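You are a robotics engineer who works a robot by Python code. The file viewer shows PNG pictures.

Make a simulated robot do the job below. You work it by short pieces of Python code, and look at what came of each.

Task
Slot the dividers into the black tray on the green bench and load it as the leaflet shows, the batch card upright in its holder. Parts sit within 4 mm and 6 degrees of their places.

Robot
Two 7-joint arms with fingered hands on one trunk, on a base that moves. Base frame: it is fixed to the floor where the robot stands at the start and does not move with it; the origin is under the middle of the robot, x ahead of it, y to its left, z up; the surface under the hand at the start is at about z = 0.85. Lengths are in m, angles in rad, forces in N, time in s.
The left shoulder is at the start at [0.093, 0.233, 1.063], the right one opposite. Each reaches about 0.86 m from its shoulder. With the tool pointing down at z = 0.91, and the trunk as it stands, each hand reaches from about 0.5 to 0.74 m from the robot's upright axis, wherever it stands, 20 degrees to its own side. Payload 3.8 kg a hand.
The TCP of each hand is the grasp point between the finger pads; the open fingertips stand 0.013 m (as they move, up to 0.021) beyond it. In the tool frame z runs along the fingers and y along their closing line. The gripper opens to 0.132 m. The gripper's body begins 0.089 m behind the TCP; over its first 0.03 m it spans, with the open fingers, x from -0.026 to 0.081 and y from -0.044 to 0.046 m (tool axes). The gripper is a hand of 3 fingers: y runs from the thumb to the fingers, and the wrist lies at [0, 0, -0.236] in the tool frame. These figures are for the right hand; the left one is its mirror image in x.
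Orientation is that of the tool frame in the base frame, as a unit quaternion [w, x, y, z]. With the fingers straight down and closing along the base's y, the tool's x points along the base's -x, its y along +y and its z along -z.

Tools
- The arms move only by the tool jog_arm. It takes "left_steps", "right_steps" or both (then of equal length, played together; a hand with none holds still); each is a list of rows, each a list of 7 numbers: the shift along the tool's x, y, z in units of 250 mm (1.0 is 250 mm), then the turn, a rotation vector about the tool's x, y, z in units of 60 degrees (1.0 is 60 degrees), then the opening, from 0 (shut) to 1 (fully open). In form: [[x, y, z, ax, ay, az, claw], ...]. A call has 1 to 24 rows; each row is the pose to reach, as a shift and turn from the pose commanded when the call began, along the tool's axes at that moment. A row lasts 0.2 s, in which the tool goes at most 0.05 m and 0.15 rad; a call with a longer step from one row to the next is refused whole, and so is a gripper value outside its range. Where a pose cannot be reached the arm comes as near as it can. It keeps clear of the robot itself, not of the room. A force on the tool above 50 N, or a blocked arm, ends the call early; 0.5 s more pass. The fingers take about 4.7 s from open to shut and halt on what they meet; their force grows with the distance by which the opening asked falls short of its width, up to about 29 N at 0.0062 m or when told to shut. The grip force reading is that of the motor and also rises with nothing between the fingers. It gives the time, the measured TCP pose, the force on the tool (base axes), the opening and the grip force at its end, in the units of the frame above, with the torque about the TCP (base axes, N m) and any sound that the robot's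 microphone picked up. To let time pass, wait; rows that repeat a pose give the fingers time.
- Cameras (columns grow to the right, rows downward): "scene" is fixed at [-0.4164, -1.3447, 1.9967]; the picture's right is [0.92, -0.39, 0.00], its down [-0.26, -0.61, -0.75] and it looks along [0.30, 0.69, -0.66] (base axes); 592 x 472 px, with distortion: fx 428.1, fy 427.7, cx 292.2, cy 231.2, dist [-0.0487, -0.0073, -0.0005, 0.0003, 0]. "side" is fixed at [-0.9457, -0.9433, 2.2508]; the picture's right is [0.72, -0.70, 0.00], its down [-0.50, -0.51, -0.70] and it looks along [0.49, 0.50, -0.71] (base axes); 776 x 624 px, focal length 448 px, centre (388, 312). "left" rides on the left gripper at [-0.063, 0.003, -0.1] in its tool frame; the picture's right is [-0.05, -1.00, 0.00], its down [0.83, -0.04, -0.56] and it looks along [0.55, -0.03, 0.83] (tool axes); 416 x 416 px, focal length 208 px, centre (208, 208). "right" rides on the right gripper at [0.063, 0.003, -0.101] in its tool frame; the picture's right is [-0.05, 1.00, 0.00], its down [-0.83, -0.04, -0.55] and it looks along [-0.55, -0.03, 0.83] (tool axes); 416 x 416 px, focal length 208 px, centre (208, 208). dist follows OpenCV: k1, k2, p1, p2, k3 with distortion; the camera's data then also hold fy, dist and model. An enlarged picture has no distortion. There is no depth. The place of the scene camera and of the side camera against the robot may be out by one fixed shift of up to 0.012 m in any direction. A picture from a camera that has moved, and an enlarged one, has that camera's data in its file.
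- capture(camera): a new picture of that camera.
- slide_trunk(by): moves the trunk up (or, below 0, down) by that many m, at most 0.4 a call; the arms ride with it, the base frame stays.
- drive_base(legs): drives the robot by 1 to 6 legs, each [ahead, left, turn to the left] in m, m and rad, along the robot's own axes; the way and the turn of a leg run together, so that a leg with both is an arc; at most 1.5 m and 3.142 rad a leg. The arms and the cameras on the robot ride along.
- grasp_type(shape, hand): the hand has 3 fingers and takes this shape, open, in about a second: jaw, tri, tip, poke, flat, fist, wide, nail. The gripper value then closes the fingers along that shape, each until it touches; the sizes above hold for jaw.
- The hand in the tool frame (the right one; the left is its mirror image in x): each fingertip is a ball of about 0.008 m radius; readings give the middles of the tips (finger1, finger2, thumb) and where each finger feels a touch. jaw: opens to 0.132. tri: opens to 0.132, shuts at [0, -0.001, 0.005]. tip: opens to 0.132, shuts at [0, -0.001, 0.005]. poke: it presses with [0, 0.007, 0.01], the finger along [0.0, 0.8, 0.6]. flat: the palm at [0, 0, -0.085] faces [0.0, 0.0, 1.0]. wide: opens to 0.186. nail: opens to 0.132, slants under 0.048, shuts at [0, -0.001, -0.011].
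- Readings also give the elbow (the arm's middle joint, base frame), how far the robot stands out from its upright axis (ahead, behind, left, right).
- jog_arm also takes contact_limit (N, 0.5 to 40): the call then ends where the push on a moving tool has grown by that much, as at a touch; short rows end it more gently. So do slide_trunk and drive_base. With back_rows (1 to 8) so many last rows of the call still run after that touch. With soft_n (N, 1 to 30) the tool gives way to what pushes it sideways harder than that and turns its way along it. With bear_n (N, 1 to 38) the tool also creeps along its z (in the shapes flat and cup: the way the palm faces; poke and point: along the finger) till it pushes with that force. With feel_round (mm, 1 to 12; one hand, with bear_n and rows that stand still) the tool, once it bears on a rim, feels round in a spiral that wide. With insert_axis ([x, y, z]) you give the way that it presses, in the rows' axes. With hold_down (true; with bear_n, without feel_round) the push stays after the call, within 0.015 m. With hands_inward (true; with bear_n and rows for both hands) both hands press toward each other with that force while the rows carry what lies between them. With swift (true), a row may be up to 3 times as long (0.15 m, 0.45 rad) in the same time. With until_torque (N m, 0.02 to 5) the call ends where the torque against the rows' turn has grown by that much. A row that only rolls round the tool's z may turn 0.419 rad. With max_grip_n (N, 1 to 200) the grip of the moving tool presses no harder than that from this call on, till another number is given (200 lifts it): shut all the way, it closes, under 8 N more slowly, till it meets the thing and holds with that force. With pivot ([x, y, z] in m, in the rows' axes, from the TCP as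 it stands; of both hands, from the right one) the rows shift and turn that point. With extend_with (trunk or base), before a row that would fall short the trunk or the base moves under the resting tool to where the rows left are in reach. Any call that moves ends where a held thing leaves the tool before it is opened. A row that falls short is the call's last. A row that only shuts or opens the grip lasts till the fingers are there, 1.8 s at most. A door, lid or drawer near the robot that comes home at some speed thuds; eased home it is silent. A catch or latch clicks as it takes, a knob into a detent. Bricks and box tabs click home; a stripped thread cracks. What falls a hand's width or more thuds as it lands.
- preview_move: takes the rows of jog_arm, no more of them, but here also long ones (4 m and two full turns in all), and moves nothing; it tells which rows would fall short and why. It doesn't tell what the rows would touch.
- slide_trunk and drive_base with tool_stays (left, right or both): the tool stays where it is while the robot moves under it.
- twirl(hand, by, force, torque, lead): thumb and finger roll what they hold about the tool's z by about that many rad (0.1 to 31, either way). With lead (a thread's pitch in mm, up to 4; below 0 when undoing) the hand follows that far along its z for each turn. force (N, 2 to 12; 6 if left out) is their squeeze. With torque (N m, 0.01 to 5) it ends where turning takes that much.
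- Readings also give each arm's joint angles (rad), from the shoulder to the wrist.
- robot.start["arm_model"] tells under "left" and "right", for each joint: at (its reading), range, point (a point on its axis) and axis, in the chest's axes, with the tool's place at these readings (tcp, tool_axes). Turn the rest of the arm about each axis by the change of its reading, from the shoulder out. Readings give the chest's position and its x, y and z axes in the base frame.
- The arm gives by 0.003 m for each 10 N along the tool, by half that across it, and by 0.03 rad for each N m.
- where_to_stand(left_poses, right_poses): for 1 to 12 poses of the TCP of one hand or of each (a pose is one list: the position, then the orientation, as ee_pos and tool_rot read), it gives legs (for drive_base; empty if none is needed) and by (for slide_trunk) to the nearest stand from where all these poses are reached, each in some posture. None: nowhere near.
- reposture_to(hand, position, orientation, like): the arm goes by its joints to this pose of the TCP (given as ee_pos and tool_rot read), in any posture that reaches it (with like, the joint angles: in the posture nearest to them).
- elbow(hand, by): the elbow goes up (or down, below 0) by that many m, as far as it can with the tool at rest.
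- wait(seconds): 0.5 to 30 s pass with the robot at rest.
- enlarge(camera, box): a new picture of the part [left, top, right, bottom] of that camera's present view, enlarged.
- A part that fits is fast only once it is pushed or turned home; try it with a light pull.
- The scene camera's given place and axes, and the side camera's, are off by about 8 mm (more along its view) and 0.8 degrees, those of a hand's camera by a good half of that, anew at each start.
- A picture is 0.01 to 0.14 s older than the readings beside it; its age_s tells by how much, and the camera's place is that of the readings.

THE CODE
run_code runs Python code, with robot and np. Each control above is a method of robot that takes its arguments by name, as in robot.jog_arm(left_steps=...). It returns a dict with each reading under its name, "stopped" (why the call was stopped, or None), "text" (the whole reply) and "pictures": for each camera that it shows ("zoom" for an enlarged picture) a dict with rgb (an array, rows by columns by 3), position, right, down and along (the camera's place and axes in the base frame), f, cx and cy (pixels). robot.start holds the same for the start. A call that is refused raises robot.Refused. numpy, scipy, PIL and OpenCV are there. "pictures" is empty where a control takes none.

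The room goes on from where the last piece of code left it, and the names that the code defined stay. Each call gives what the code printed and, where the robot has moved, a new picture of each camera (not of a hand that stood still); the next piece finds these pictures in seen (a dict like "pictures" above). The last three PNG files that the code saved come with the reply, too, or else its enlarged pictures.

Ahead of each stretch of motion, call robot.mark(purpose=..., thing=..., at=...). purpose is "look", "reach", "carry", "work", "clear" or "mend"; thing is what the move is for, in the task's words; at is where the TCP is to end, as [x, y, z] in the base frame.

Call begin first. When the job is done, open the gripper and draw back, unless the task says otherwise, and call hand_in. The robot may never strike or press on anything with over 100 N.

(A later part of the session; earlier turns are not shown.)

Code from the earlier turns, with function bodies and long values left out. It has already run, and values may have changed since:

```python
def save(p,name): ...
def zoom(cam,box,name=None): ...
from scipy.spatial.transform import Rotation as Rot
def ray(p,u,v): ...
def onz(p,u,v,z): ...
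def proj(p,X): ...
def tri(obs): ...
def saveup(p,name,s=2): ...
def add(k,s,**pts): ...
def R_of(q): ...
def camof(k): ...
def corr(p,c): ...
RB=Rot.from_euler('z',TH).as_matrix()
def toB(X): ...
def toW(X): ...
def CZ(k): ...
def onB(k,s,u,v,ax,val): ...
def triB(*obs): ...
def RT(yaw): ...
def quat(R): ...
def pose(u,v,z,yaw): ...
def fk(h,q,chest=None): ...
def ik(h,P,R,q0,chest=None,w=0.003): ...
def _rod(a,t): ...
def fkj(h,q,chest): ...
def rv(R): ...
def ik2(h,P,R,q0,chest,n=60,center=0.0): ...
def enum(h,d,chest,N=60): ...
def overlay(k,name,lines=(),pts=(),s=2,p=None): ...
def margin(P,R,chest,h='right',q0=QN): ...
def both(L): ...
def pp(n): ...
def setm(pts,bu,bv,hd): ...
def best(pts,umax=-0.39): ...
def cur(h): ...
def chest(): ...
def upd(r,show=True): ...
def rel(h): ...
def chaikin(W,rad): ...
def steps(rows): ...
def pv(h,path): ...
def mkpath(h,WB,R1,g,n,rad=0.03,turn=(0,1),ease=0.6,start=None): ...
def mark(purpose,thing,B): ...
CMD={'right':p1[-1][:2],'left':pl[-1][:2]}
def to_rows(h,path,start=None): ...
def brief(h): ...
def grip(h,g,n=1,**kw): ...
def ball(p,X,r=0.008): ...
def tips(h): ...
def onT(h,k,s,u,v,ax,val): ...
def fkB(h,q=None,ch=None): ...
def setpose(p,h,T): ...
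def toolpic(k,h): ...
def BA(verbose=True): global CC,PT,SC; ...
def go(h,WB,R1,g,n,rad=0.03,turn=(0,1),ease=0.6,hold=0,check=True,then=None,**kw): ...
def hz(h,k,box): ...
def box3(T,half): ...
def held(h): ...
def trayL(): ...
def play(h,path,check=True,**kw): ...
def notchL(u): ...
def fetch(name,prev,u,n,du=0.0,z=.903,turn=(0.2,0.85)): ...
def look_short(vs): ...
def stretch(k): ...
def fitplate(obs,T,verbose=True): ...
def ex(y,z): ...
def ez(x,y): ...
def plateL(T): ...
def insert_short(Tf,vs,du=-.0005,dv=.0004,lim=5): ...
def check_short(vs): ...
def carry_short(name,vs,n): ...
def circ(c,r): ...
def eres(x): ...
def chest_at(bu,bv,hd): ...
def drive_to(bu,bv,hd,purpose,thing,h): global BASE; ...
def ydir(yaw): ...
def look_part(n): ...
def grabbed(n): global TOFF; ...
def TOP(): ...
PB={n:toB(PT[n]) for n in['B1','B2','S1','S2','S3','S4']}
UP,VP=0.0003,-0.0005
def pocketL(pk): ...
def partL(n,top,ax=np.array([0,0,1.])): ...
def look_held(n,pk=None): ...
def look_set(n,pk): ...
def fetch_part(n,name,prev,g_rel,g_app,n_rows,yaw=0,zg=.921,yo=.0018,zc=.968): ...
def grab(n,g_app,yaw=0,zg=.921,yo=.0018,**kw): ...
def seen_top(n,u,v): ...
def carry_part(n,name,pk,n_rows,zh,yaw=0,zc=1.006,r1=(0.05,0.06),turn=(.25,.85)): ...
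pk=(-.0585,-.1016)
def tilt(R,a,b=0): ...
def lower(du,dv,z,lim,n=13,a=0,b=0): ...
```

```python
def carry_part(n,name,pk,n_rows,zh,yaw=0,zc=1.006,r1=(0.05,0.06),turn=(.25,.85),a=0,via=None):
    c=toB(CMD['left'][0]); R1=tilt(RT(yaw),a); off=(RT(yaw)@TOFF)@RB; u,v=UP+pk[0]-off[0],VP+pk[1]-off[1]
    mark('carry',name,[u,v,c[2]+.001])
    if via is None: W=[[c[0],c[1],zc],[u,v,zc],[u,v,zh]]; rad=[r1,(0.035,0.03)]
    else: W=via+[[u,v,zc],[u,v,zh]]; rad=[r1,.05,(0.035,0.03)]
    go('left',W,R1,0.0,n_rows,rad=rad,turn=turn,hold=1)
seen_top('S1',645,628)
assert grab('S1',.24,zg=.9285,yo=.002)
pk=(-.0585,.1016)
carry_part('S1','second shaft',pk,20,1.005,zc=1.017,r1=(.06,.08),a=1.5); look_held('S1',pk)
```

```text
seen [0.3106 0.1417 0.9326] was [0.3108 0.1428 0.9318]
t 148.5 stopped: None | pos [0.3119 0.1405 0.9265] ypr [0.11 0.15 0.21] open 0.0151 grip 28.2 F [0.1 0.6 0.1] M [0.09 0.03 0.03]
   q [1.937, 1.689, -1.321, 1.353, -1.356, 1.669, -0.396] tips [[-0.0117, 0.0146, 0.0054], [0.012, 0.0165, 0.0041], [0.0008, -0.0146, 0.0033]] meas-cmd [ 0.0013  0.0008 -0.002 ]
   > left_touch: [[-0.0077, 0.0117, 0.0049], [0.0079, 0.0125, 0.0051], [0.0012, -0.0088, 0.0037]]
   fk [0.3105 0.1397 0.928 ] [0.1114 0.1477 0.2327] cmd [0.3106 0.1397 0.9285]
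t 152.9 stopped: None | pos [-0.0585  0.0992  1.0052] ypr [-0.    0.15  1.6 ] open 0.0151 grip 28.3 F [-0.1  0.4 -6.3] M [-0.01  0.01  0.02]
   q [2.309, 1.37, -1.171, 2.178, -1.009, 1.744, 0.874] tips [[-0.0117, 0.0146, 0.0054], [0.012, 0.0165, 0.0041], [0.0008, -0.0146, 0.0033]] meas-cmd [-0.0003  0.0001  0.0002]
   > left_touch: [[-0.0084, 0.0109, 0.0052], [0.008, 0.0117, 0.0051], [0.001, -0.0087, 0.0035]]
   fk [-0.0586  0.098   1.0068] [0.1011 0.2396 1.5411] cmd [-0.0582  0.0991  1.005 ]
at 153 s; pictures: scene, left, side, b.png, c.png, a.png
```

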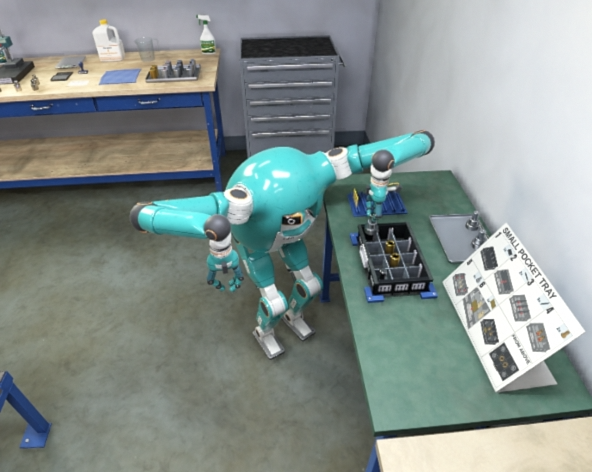

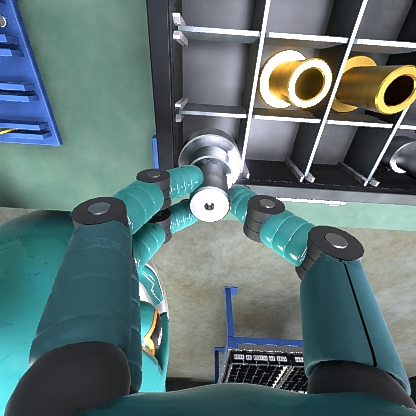

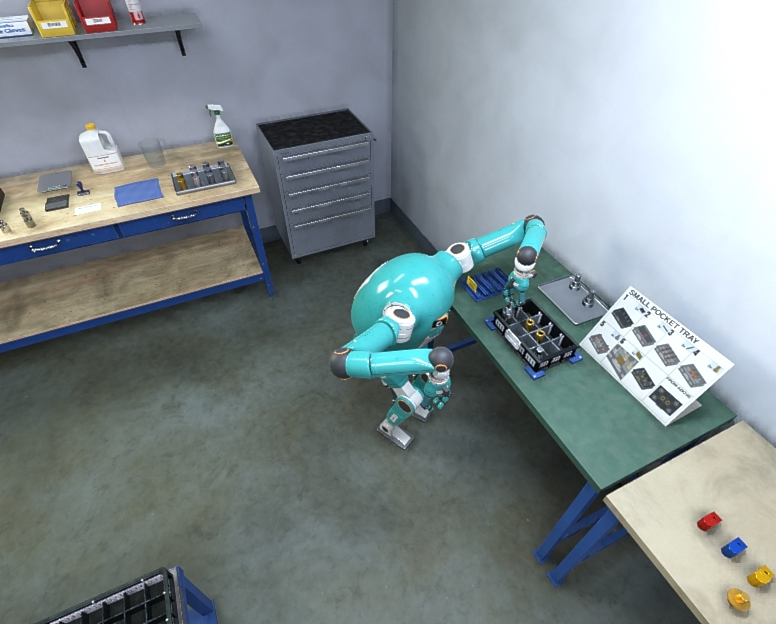

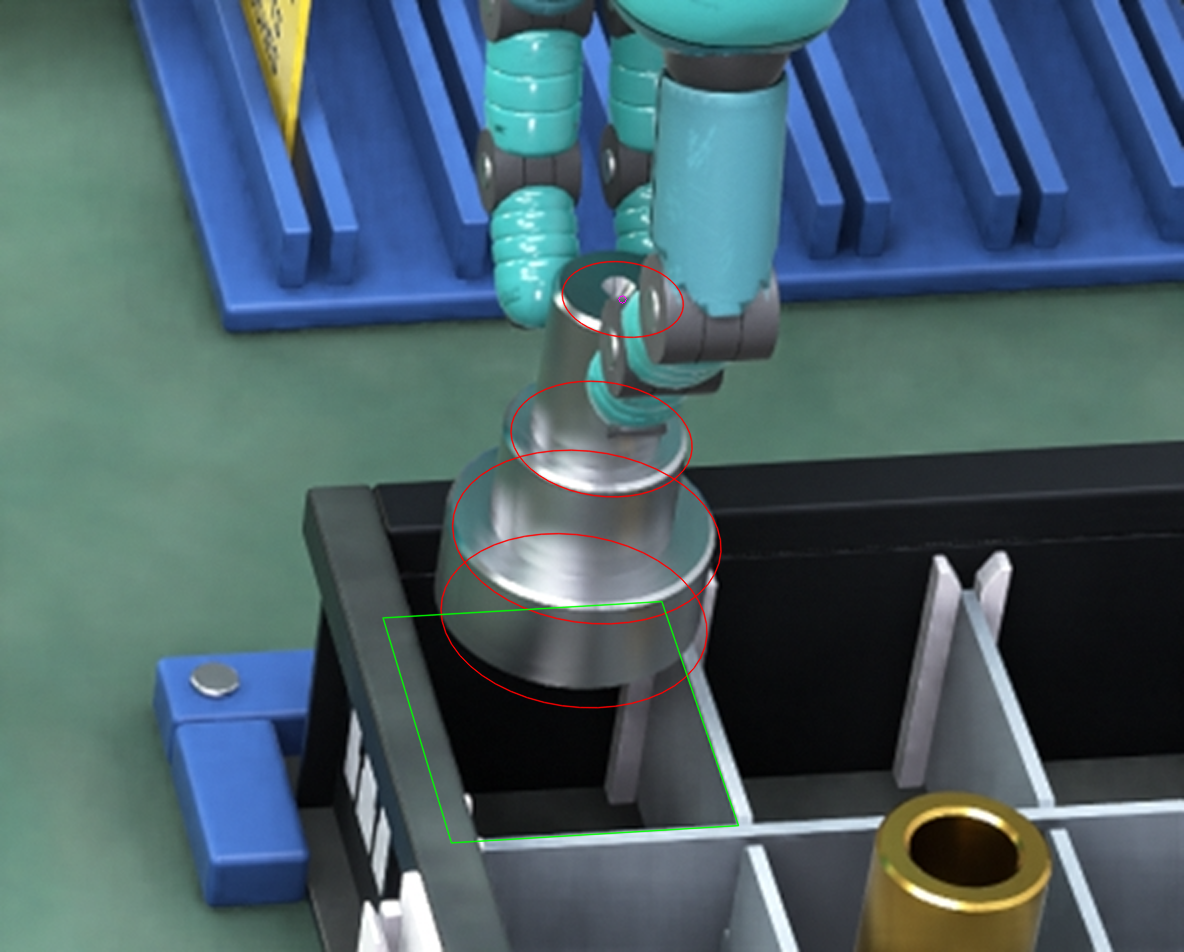

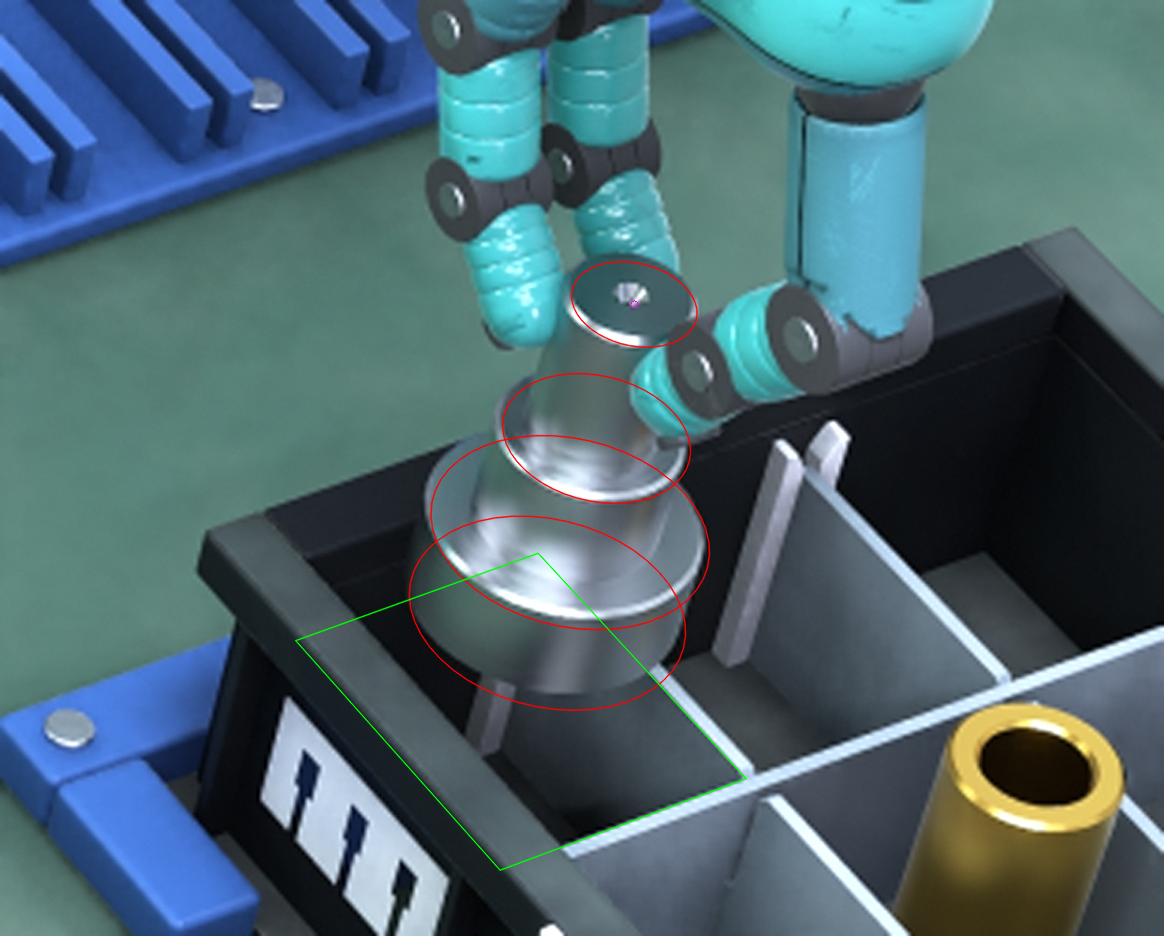

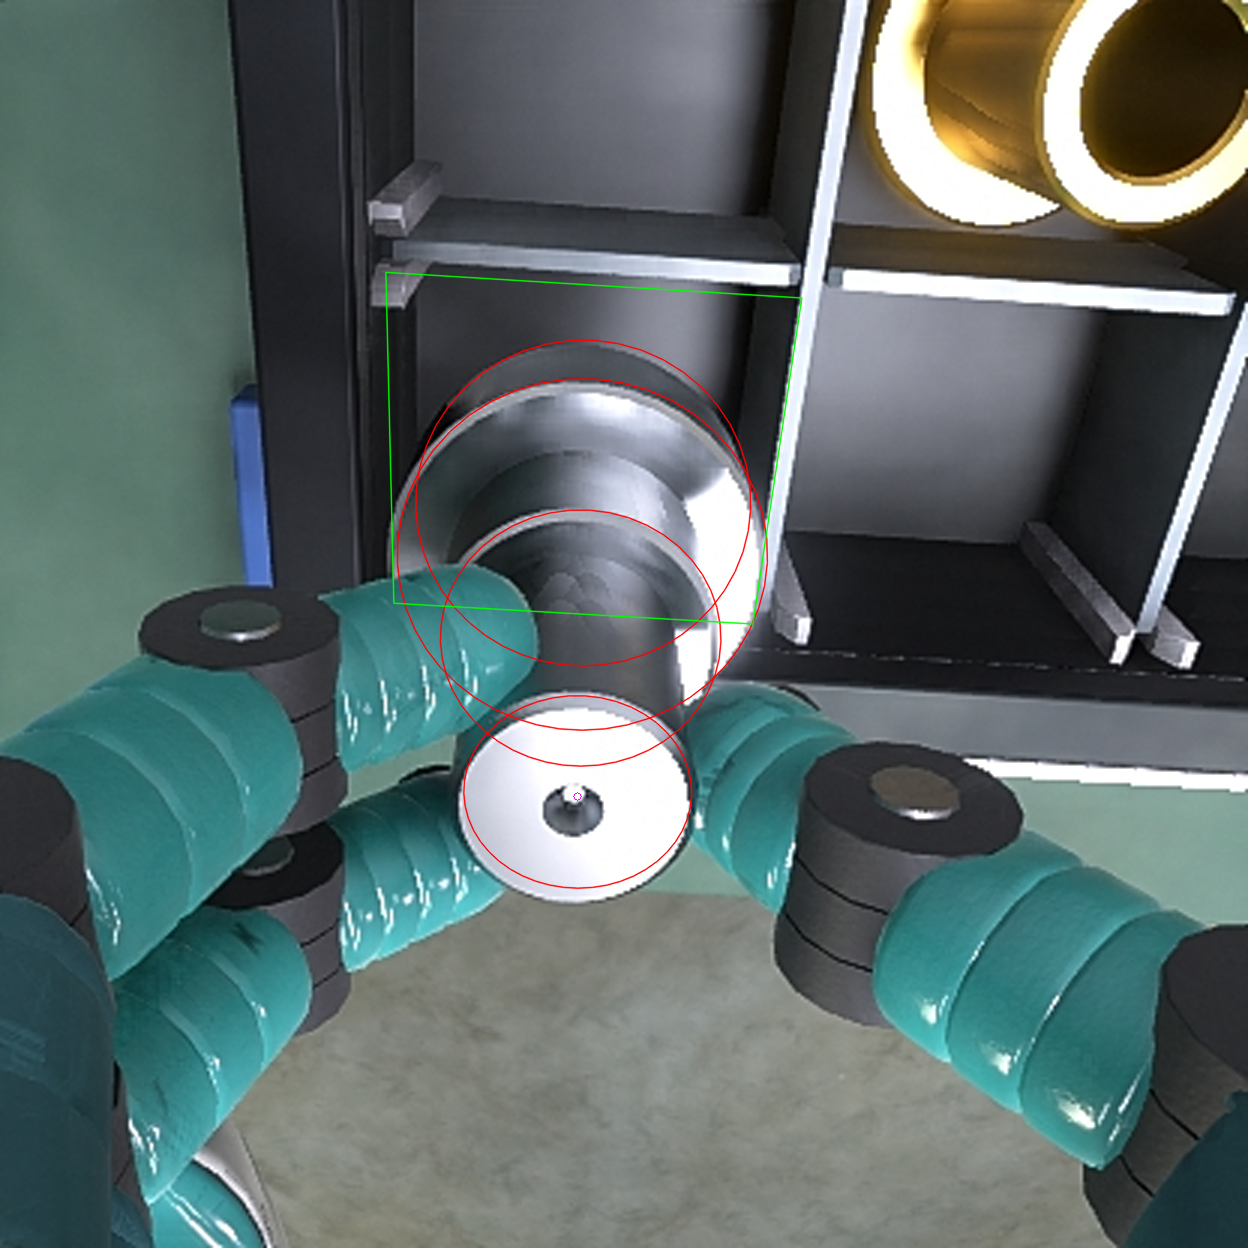

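```python
lower(.0006,-.0005,.924,6.5,n=16,a=-.3); look_set('S1',pk)
```

```text
t 156.6 stopped: None | pos [-0.0581  0.0989  0.9277] ypr [0.11 0.27 1.58] open 0.0152 grip 27.7 F [0.4 0.1 0.4] M [-0.    0.04  0.  ]
   q [2.162, 1.379, -1.253, 2.3, -1.185, 1.59, 0.897] tips [[-0.0117, 0.0146, 0.0054], [0.012, 0.0165, 0.0041], [0.0008, -0.0146, 0.0033]] meas-cmd [-0.0005  0.0003  0.0037]
   > left_touch: [[-0.0084, 0.0129, 0.0049], [0.0077, 0.0126, 0.0049], [0.0006, -0.0092, 0.0034]]
   fk [-0.0574  0.0977  0.9276] [0.2207 0.3351 1.5893] cmd [-0.0576  0.0986  0.924 ]
at 157 s; pictures: scene, left, side, c.png, a.png
```

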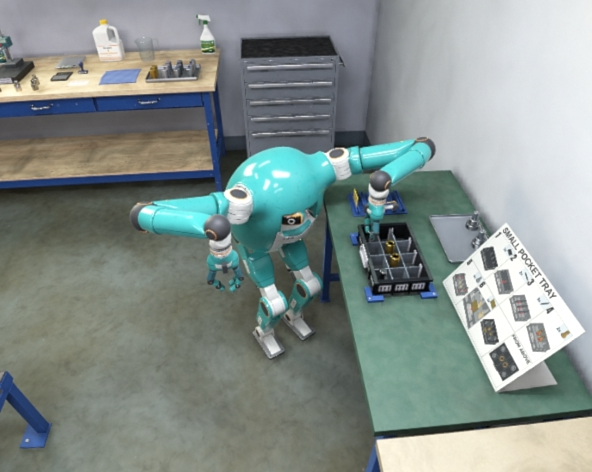

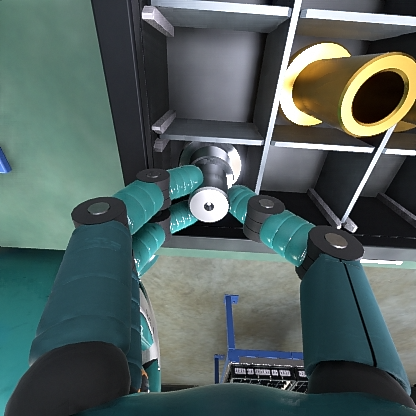

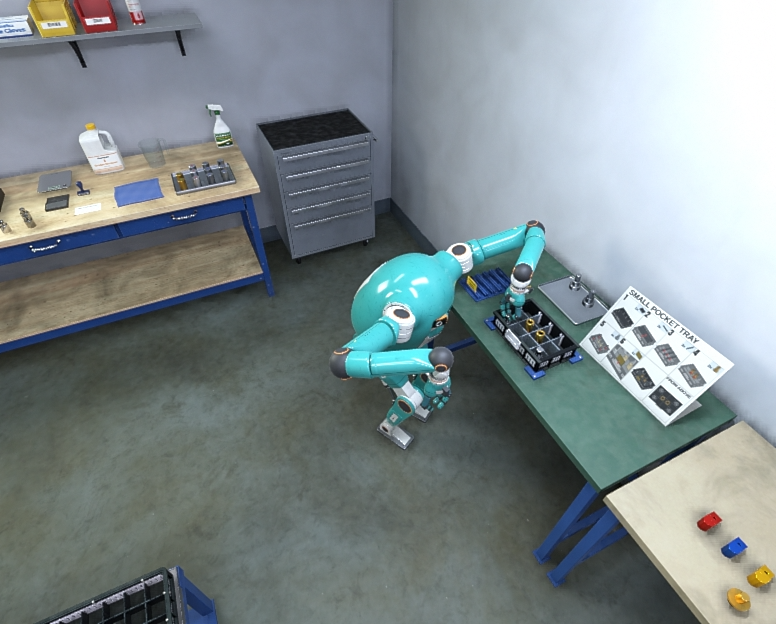

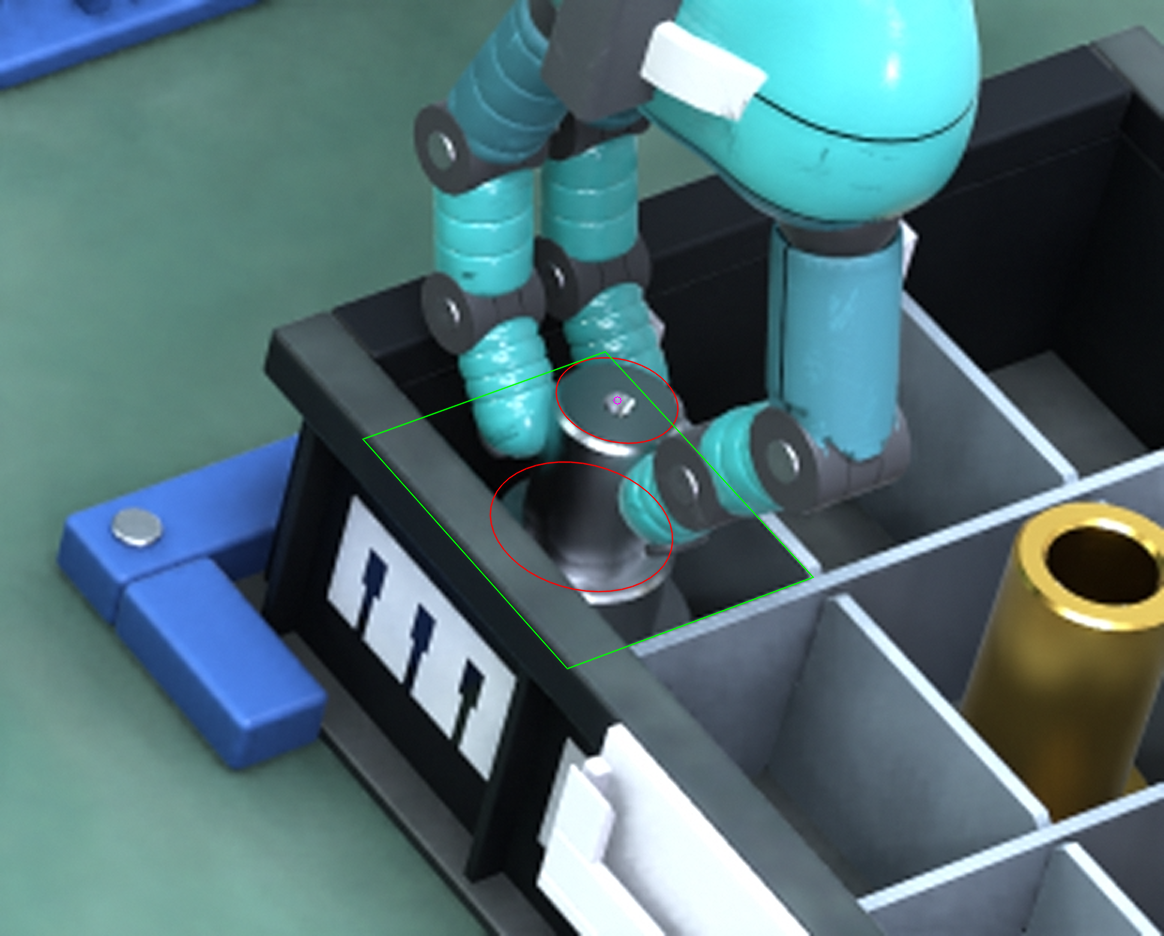

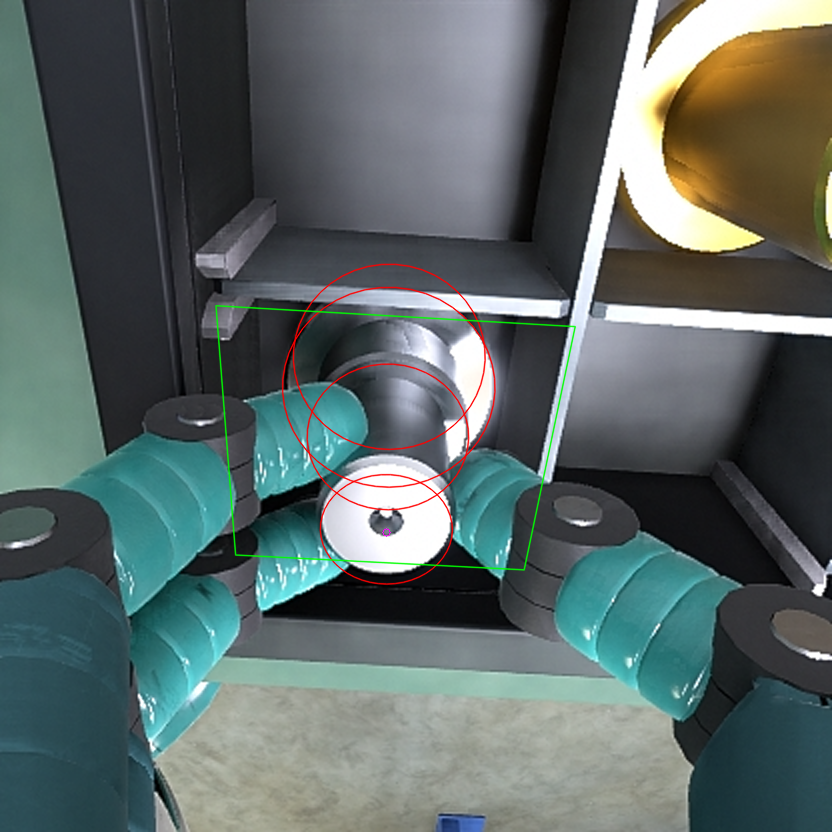

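```python
fetch_part('S4','third shaft','second shaft',.18,.24,18,yaw=35,zg=.9285,yo=.002,zc=.97)
```

```text
t 158.9 stopped: None | pos [-0.0567  0.098   0.9262] ypr [-0.01  0.38  1.56] open 0.0243 grip 0.0 F [-0.4  1.4  0. ] M [ 0.02 -0.   -0.03]
   q [2.161, 1.379, -1.251, 2.3, -1.187, 1.59, 0.895] tips [[-0.011, 0.0205, 0.0053], [0.0126, 0.0196, 0.0055], [-0.0003, -0.0211, 0.0034]] meas-cmd [ 0.0009 -0.0006  0.0022]
   > left_mean force: [0.39, 0.16, -0.58]
   > right_mean force: [0.08, 0.0, -0.14]
t 163.0 stopped: None | pos [0.3632 0.0647 0.9523] ypr [34.87  0.05  0.1 ] open 0.0316 grip 0.1 F [-0.4 -0.1  0.5] M [0.01 0.   0.  ]
   q [2.073, 1.295, -1.335, 0.67, -1.497, 1.778, -0.063] tips [[-0.0108, 0.0242, 0.0048], [0.0126, 0.0241, 0.0058], [-0.0002, -0.025, 0.0041]] meas-cmd [ 0.0007  0.0016 -0.0005]
   fk [0.3624 0.0654 0.9513] [35.1081  0.0691  0.0348] cmd [0.3625 0.0631 0.9528]
at 163 s; pictures: scene, left, side, a.png
```

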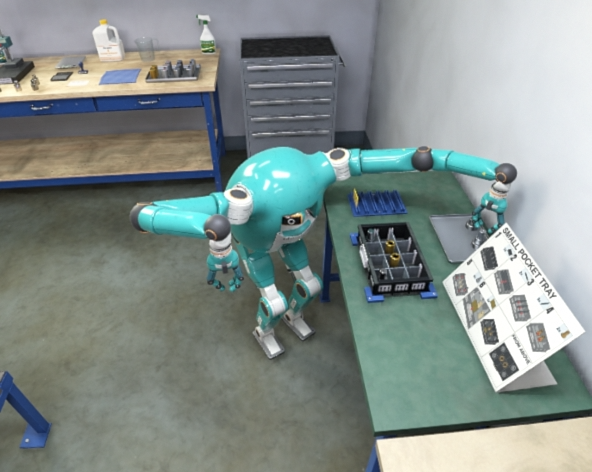

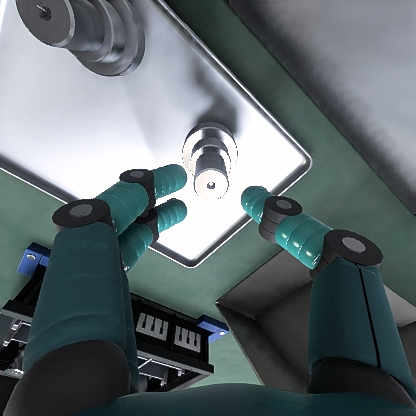

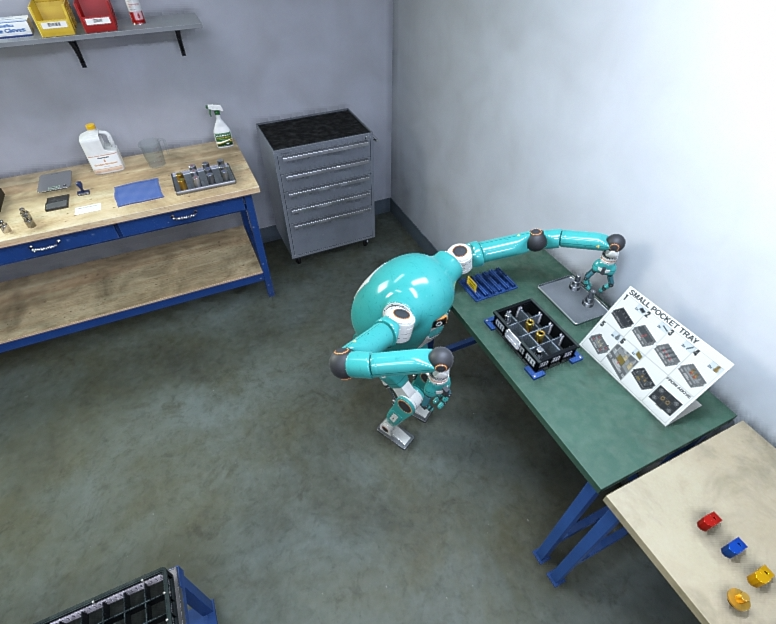

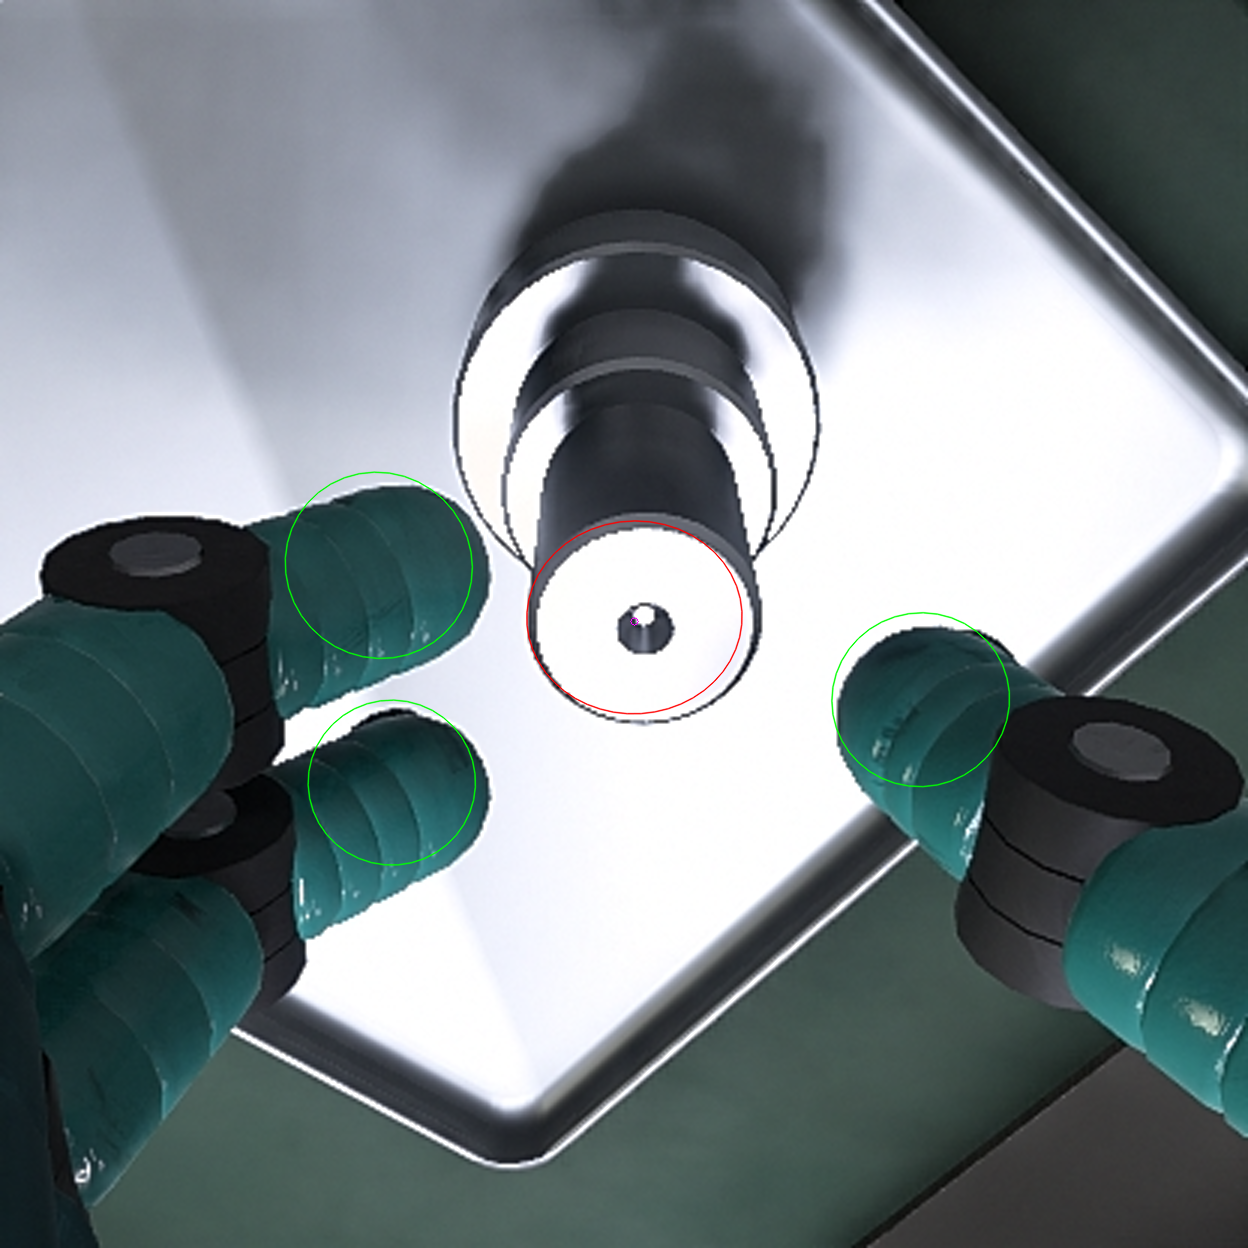

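```python
def carry_part(n,name,pk,n_rows,zh,yaw=0,zc=1.006,r1=(0.05,0.06),turn=(.25,.85),a=0,via=None):
    c=toB(CMD['left'][0]); R1=tilt(RT(yaw),a*np.cos(np.radians(yaw)),a*np.sin(np.radians(yaw))); off=(RT(yaw)@TOFF)@RB; u,v=UP+pk[0]-off[0],VP+pk[1]-off[1]
    mark('carry',name,[u,v,c[2]+.001])
    if via is None: W=[[c[0],c[1],zc],[u,v,zc],[u,v,zh]]; rad=[r1,(0.035,0.03)]
    else: W=[[c[0],c[1],.975]]+via+[[u,v,zc],[u,v,zh]]; rad=[r1,.05,(0.035,0.03)]
    go('left',W,R1,0.0,n_rows,rad=rad,turn=turn,hold=1)
seen_top('S4',645,629)
assert grab('S4',.24,yaw=35,zg=.9285,yo=.002)
pk=(.0585,-.1016)
carry_part('S4','third shaft',pk,19,1.005,yaw=35,zc=1.017,r1=(.025,.04),a=1.3,via=[[.28,.03,1.017]]); look_held('S4',pk)
```

```text
seen [0.3616 0.0635 0.9324] was [0.3614 0.0647 0.9318]
t 165.6 stopped: None | pos [0.3629 0.0609 0.9261] ypr [34.87  0.05  0.1 ] open 0.0145 grip 27.5 F [-2.4 -0.3  0.1] M [0.05 0.09 0.03]
   q [2.016, 1.302, -1.326, 0.712, -1.48, 1.73, -0.042] tips [[-0.012, 0.0149, 0.0049], [0.0119, 0.0153, 0.005], [-0.0001, -0.0154, 0.0041]] meas-cmd [ 0.0001 -0.001  -0.0024]
   > left_touch: [[-0.008, 0.0121, 0.0056], [0.0081, 0.0109, 0.0048], [0.0005, -0.0093, 0.0046]]
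   fk [0.362  0.0619 0.9261] [34.91    0.1205  0.0486] cmd [0.3627 0.0619 0.9285]
t 169.8 stopped: None | pos [ 0.0593 -0.1045  1.0051] ypr [35.2   0.98  1.17] open 0.0145 grip 28.3 F [-0.5 -0.2 -7.5] M [-0.03 -0.02  0.  ]
   q [2.313, 0.963, -1.388, 1.164, -1.283, 1.806, 0.827] tips [[-0.012, 0.0149, 0.0049], [0.0121, 0.0137, 0.0047], [-0.0001, -0.0154, 0.0041]] meas-cmd [-0.0007 -0.0007  0.0001]
   > left_touch: [[-0.0079, 0.0116, 0.0049], [0.0076, 0.0114, 0.0045], [0.0001, -0.0096, 0.0037]]
   fk [ 0.0588 -0.1048  1.0043] [35.1019  0.9002  1.1558] cmd [ 0.0599 -0.1037  1.005 ]
at 170 s; pictures: scene, left, side, b.png, c.png, a.png
```

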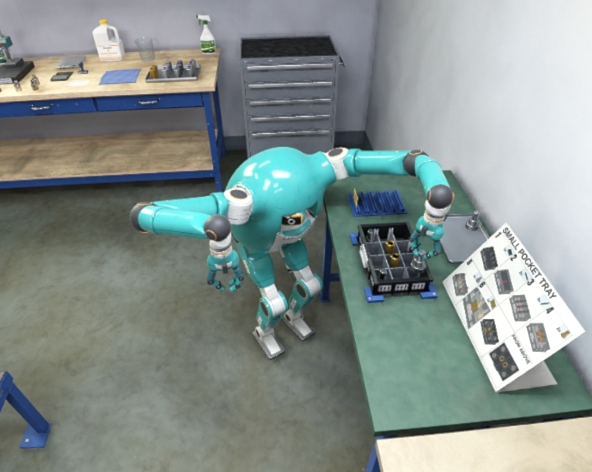

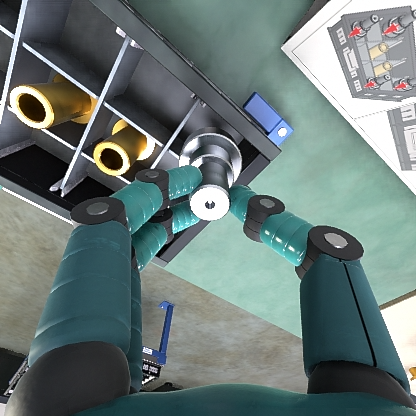

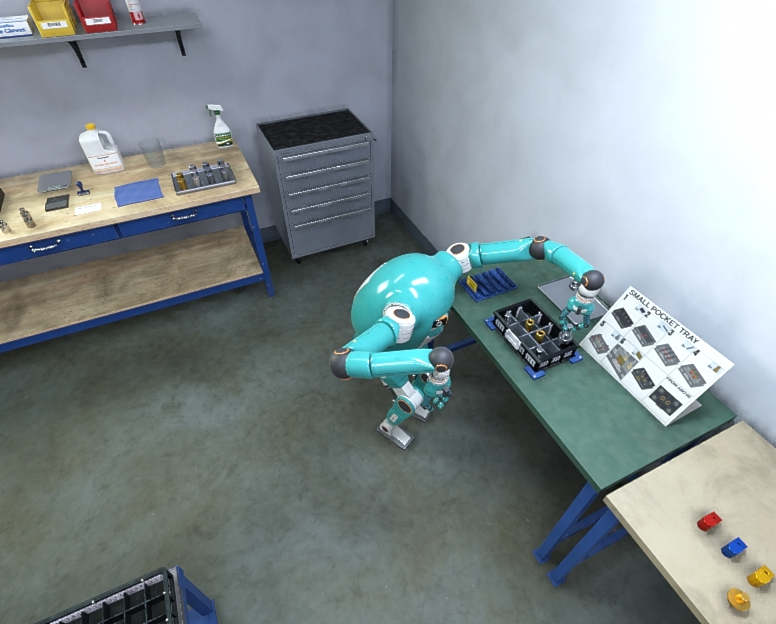

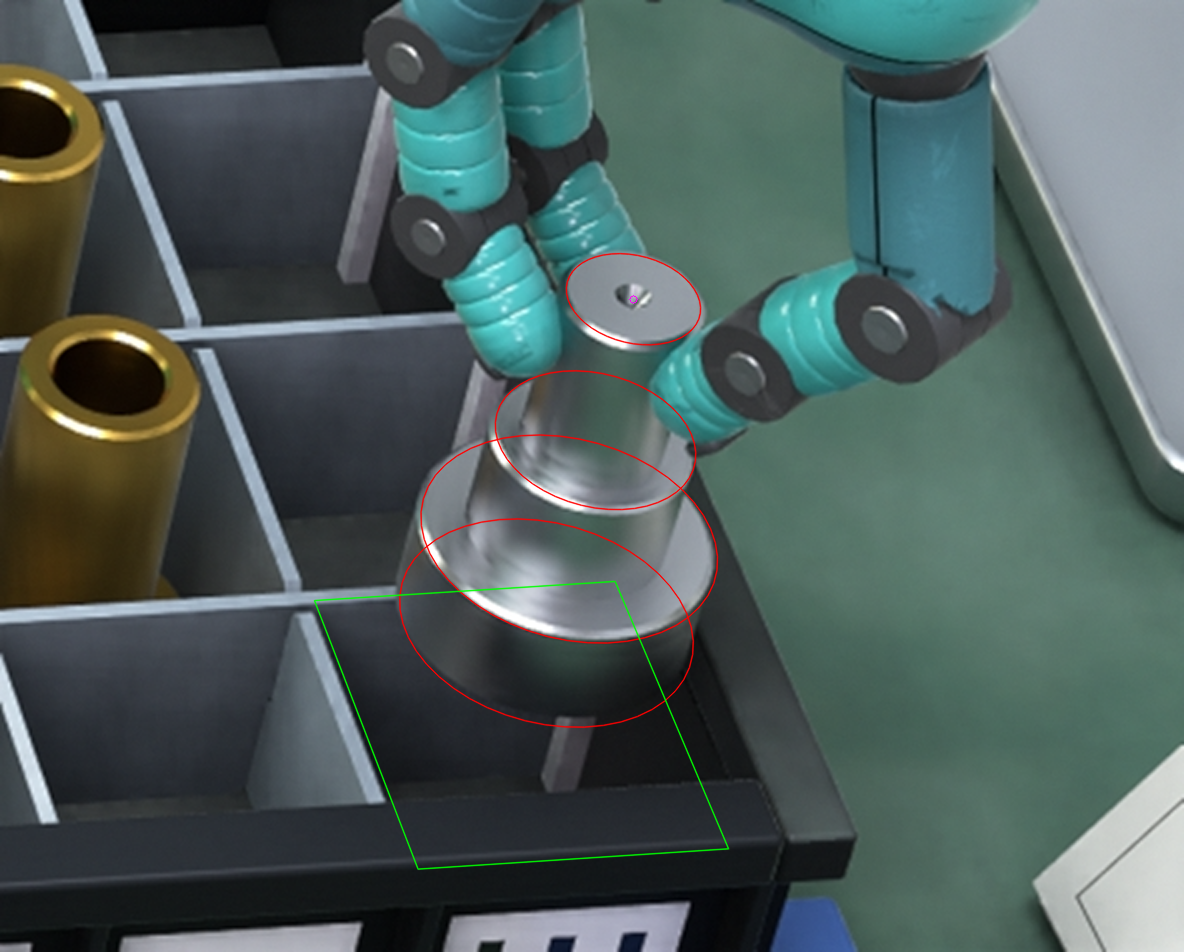

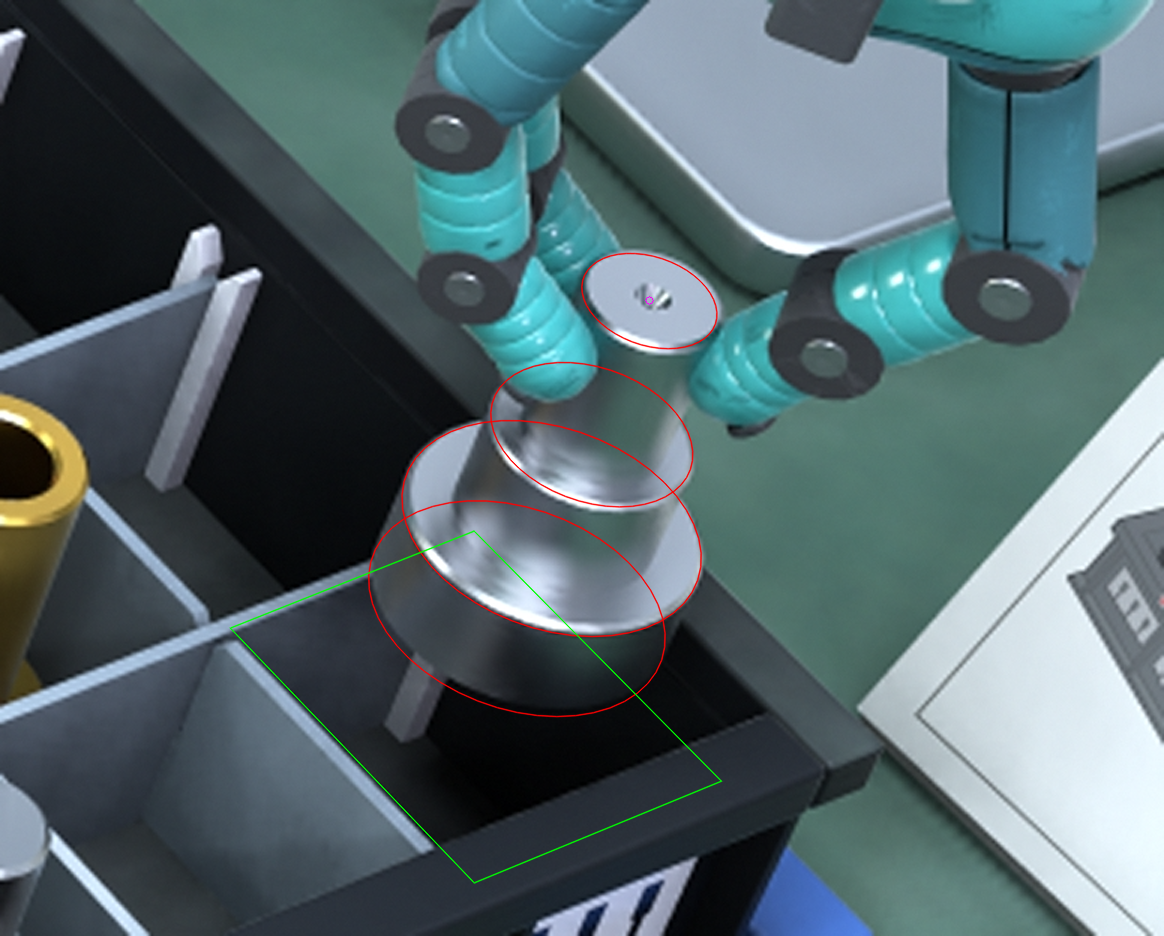

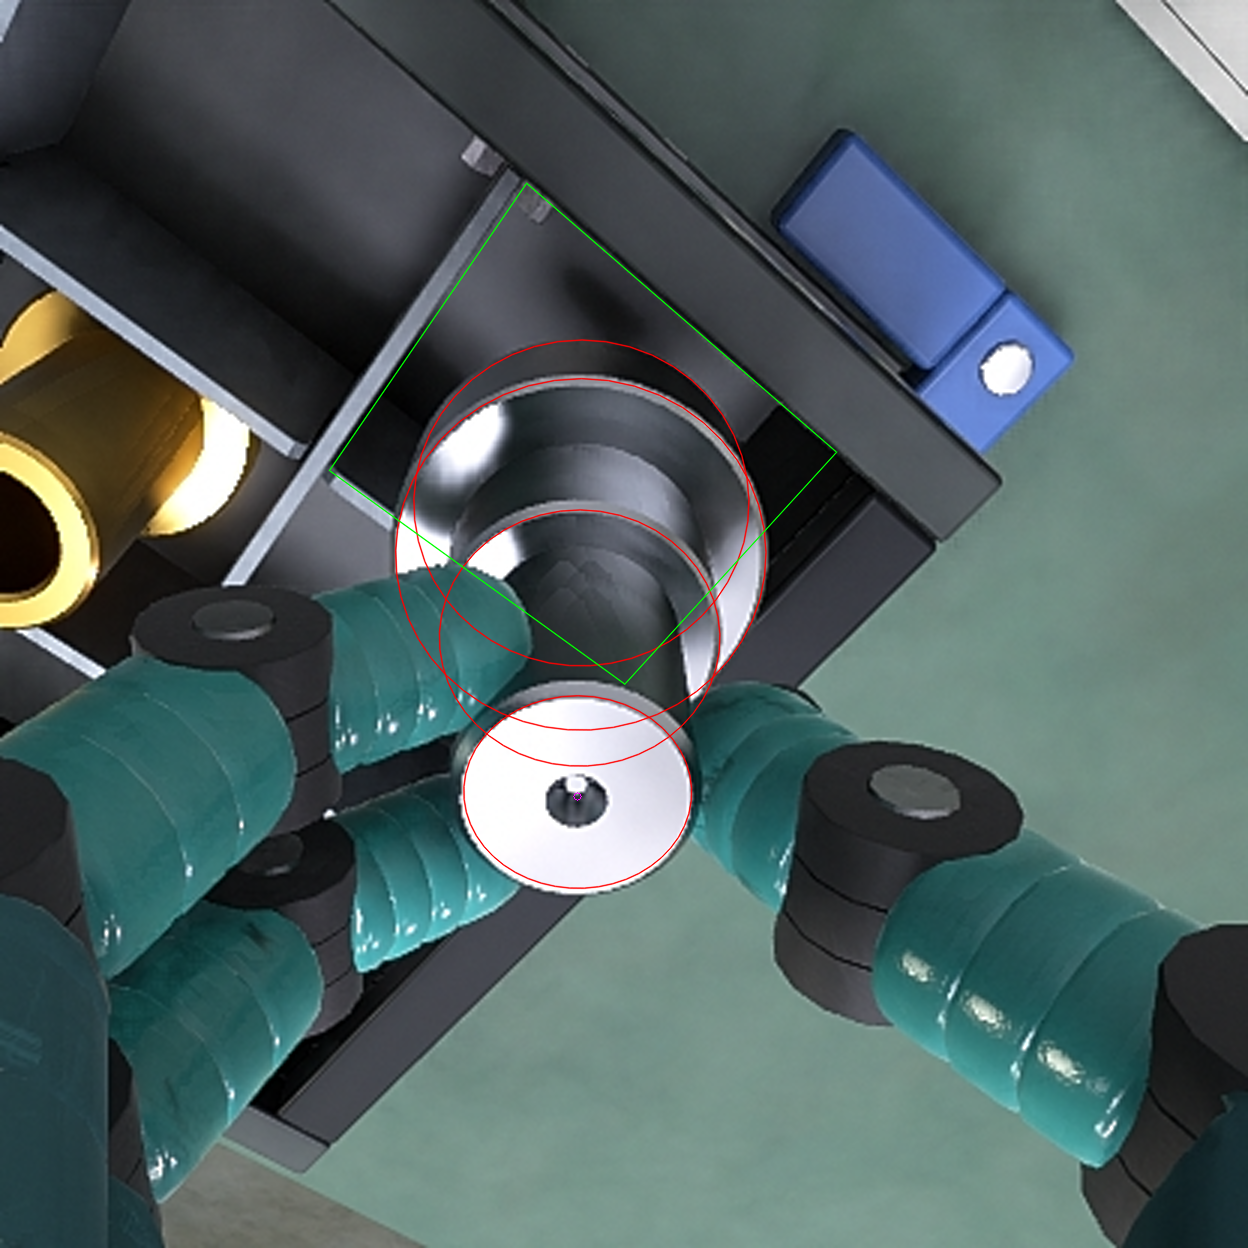

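```python
lower(0,0,.924,6.5,n=16); look_set('S4',pk)
```

```text
t 174.1 stopped: stopped in row 17 (left hand): the force on the tool changed by as much as was asked; the commanded pose now lies on the row's line, as far along as the tool got | pos [ 0.06   -0.1042  0.9272] ypr [35.09  0.98  1.17] open 0.0143 grip 28.6 F [-0.1  0.2 -3.7] M [-0.04 -0.04 -0.04]
   q [2.18, 0.993, -1.401, 1.29, -1.332, 1.665, 0.873] tips [[-0.012, 0.0149, 0.0049], [0.0121, 0.0137, 0.0047], [-0.0001, -0.0154, 0.0041]] meas-cmd [ 0.0001 -0.0005  0.0003]
   > left_touch: [[-0.0074, 0.012, 0.0045], [0.0077, 0.0112, 0.0054], [-0.0005, -0.0082, 0.0044]]
   > stopped in row 17 (left hand): the force on the tool changed by as much as was asked; the commanded pose now lies on the row's line, as far along as the tool got
   fk [ 0.0602 -0.1046  0.9267] [35.2022  1.05    1.0939] cmd [ 0.0599 -0.1037  0.9269]
at 174 s; pictures: scene, left, side, c.png, a.png
```

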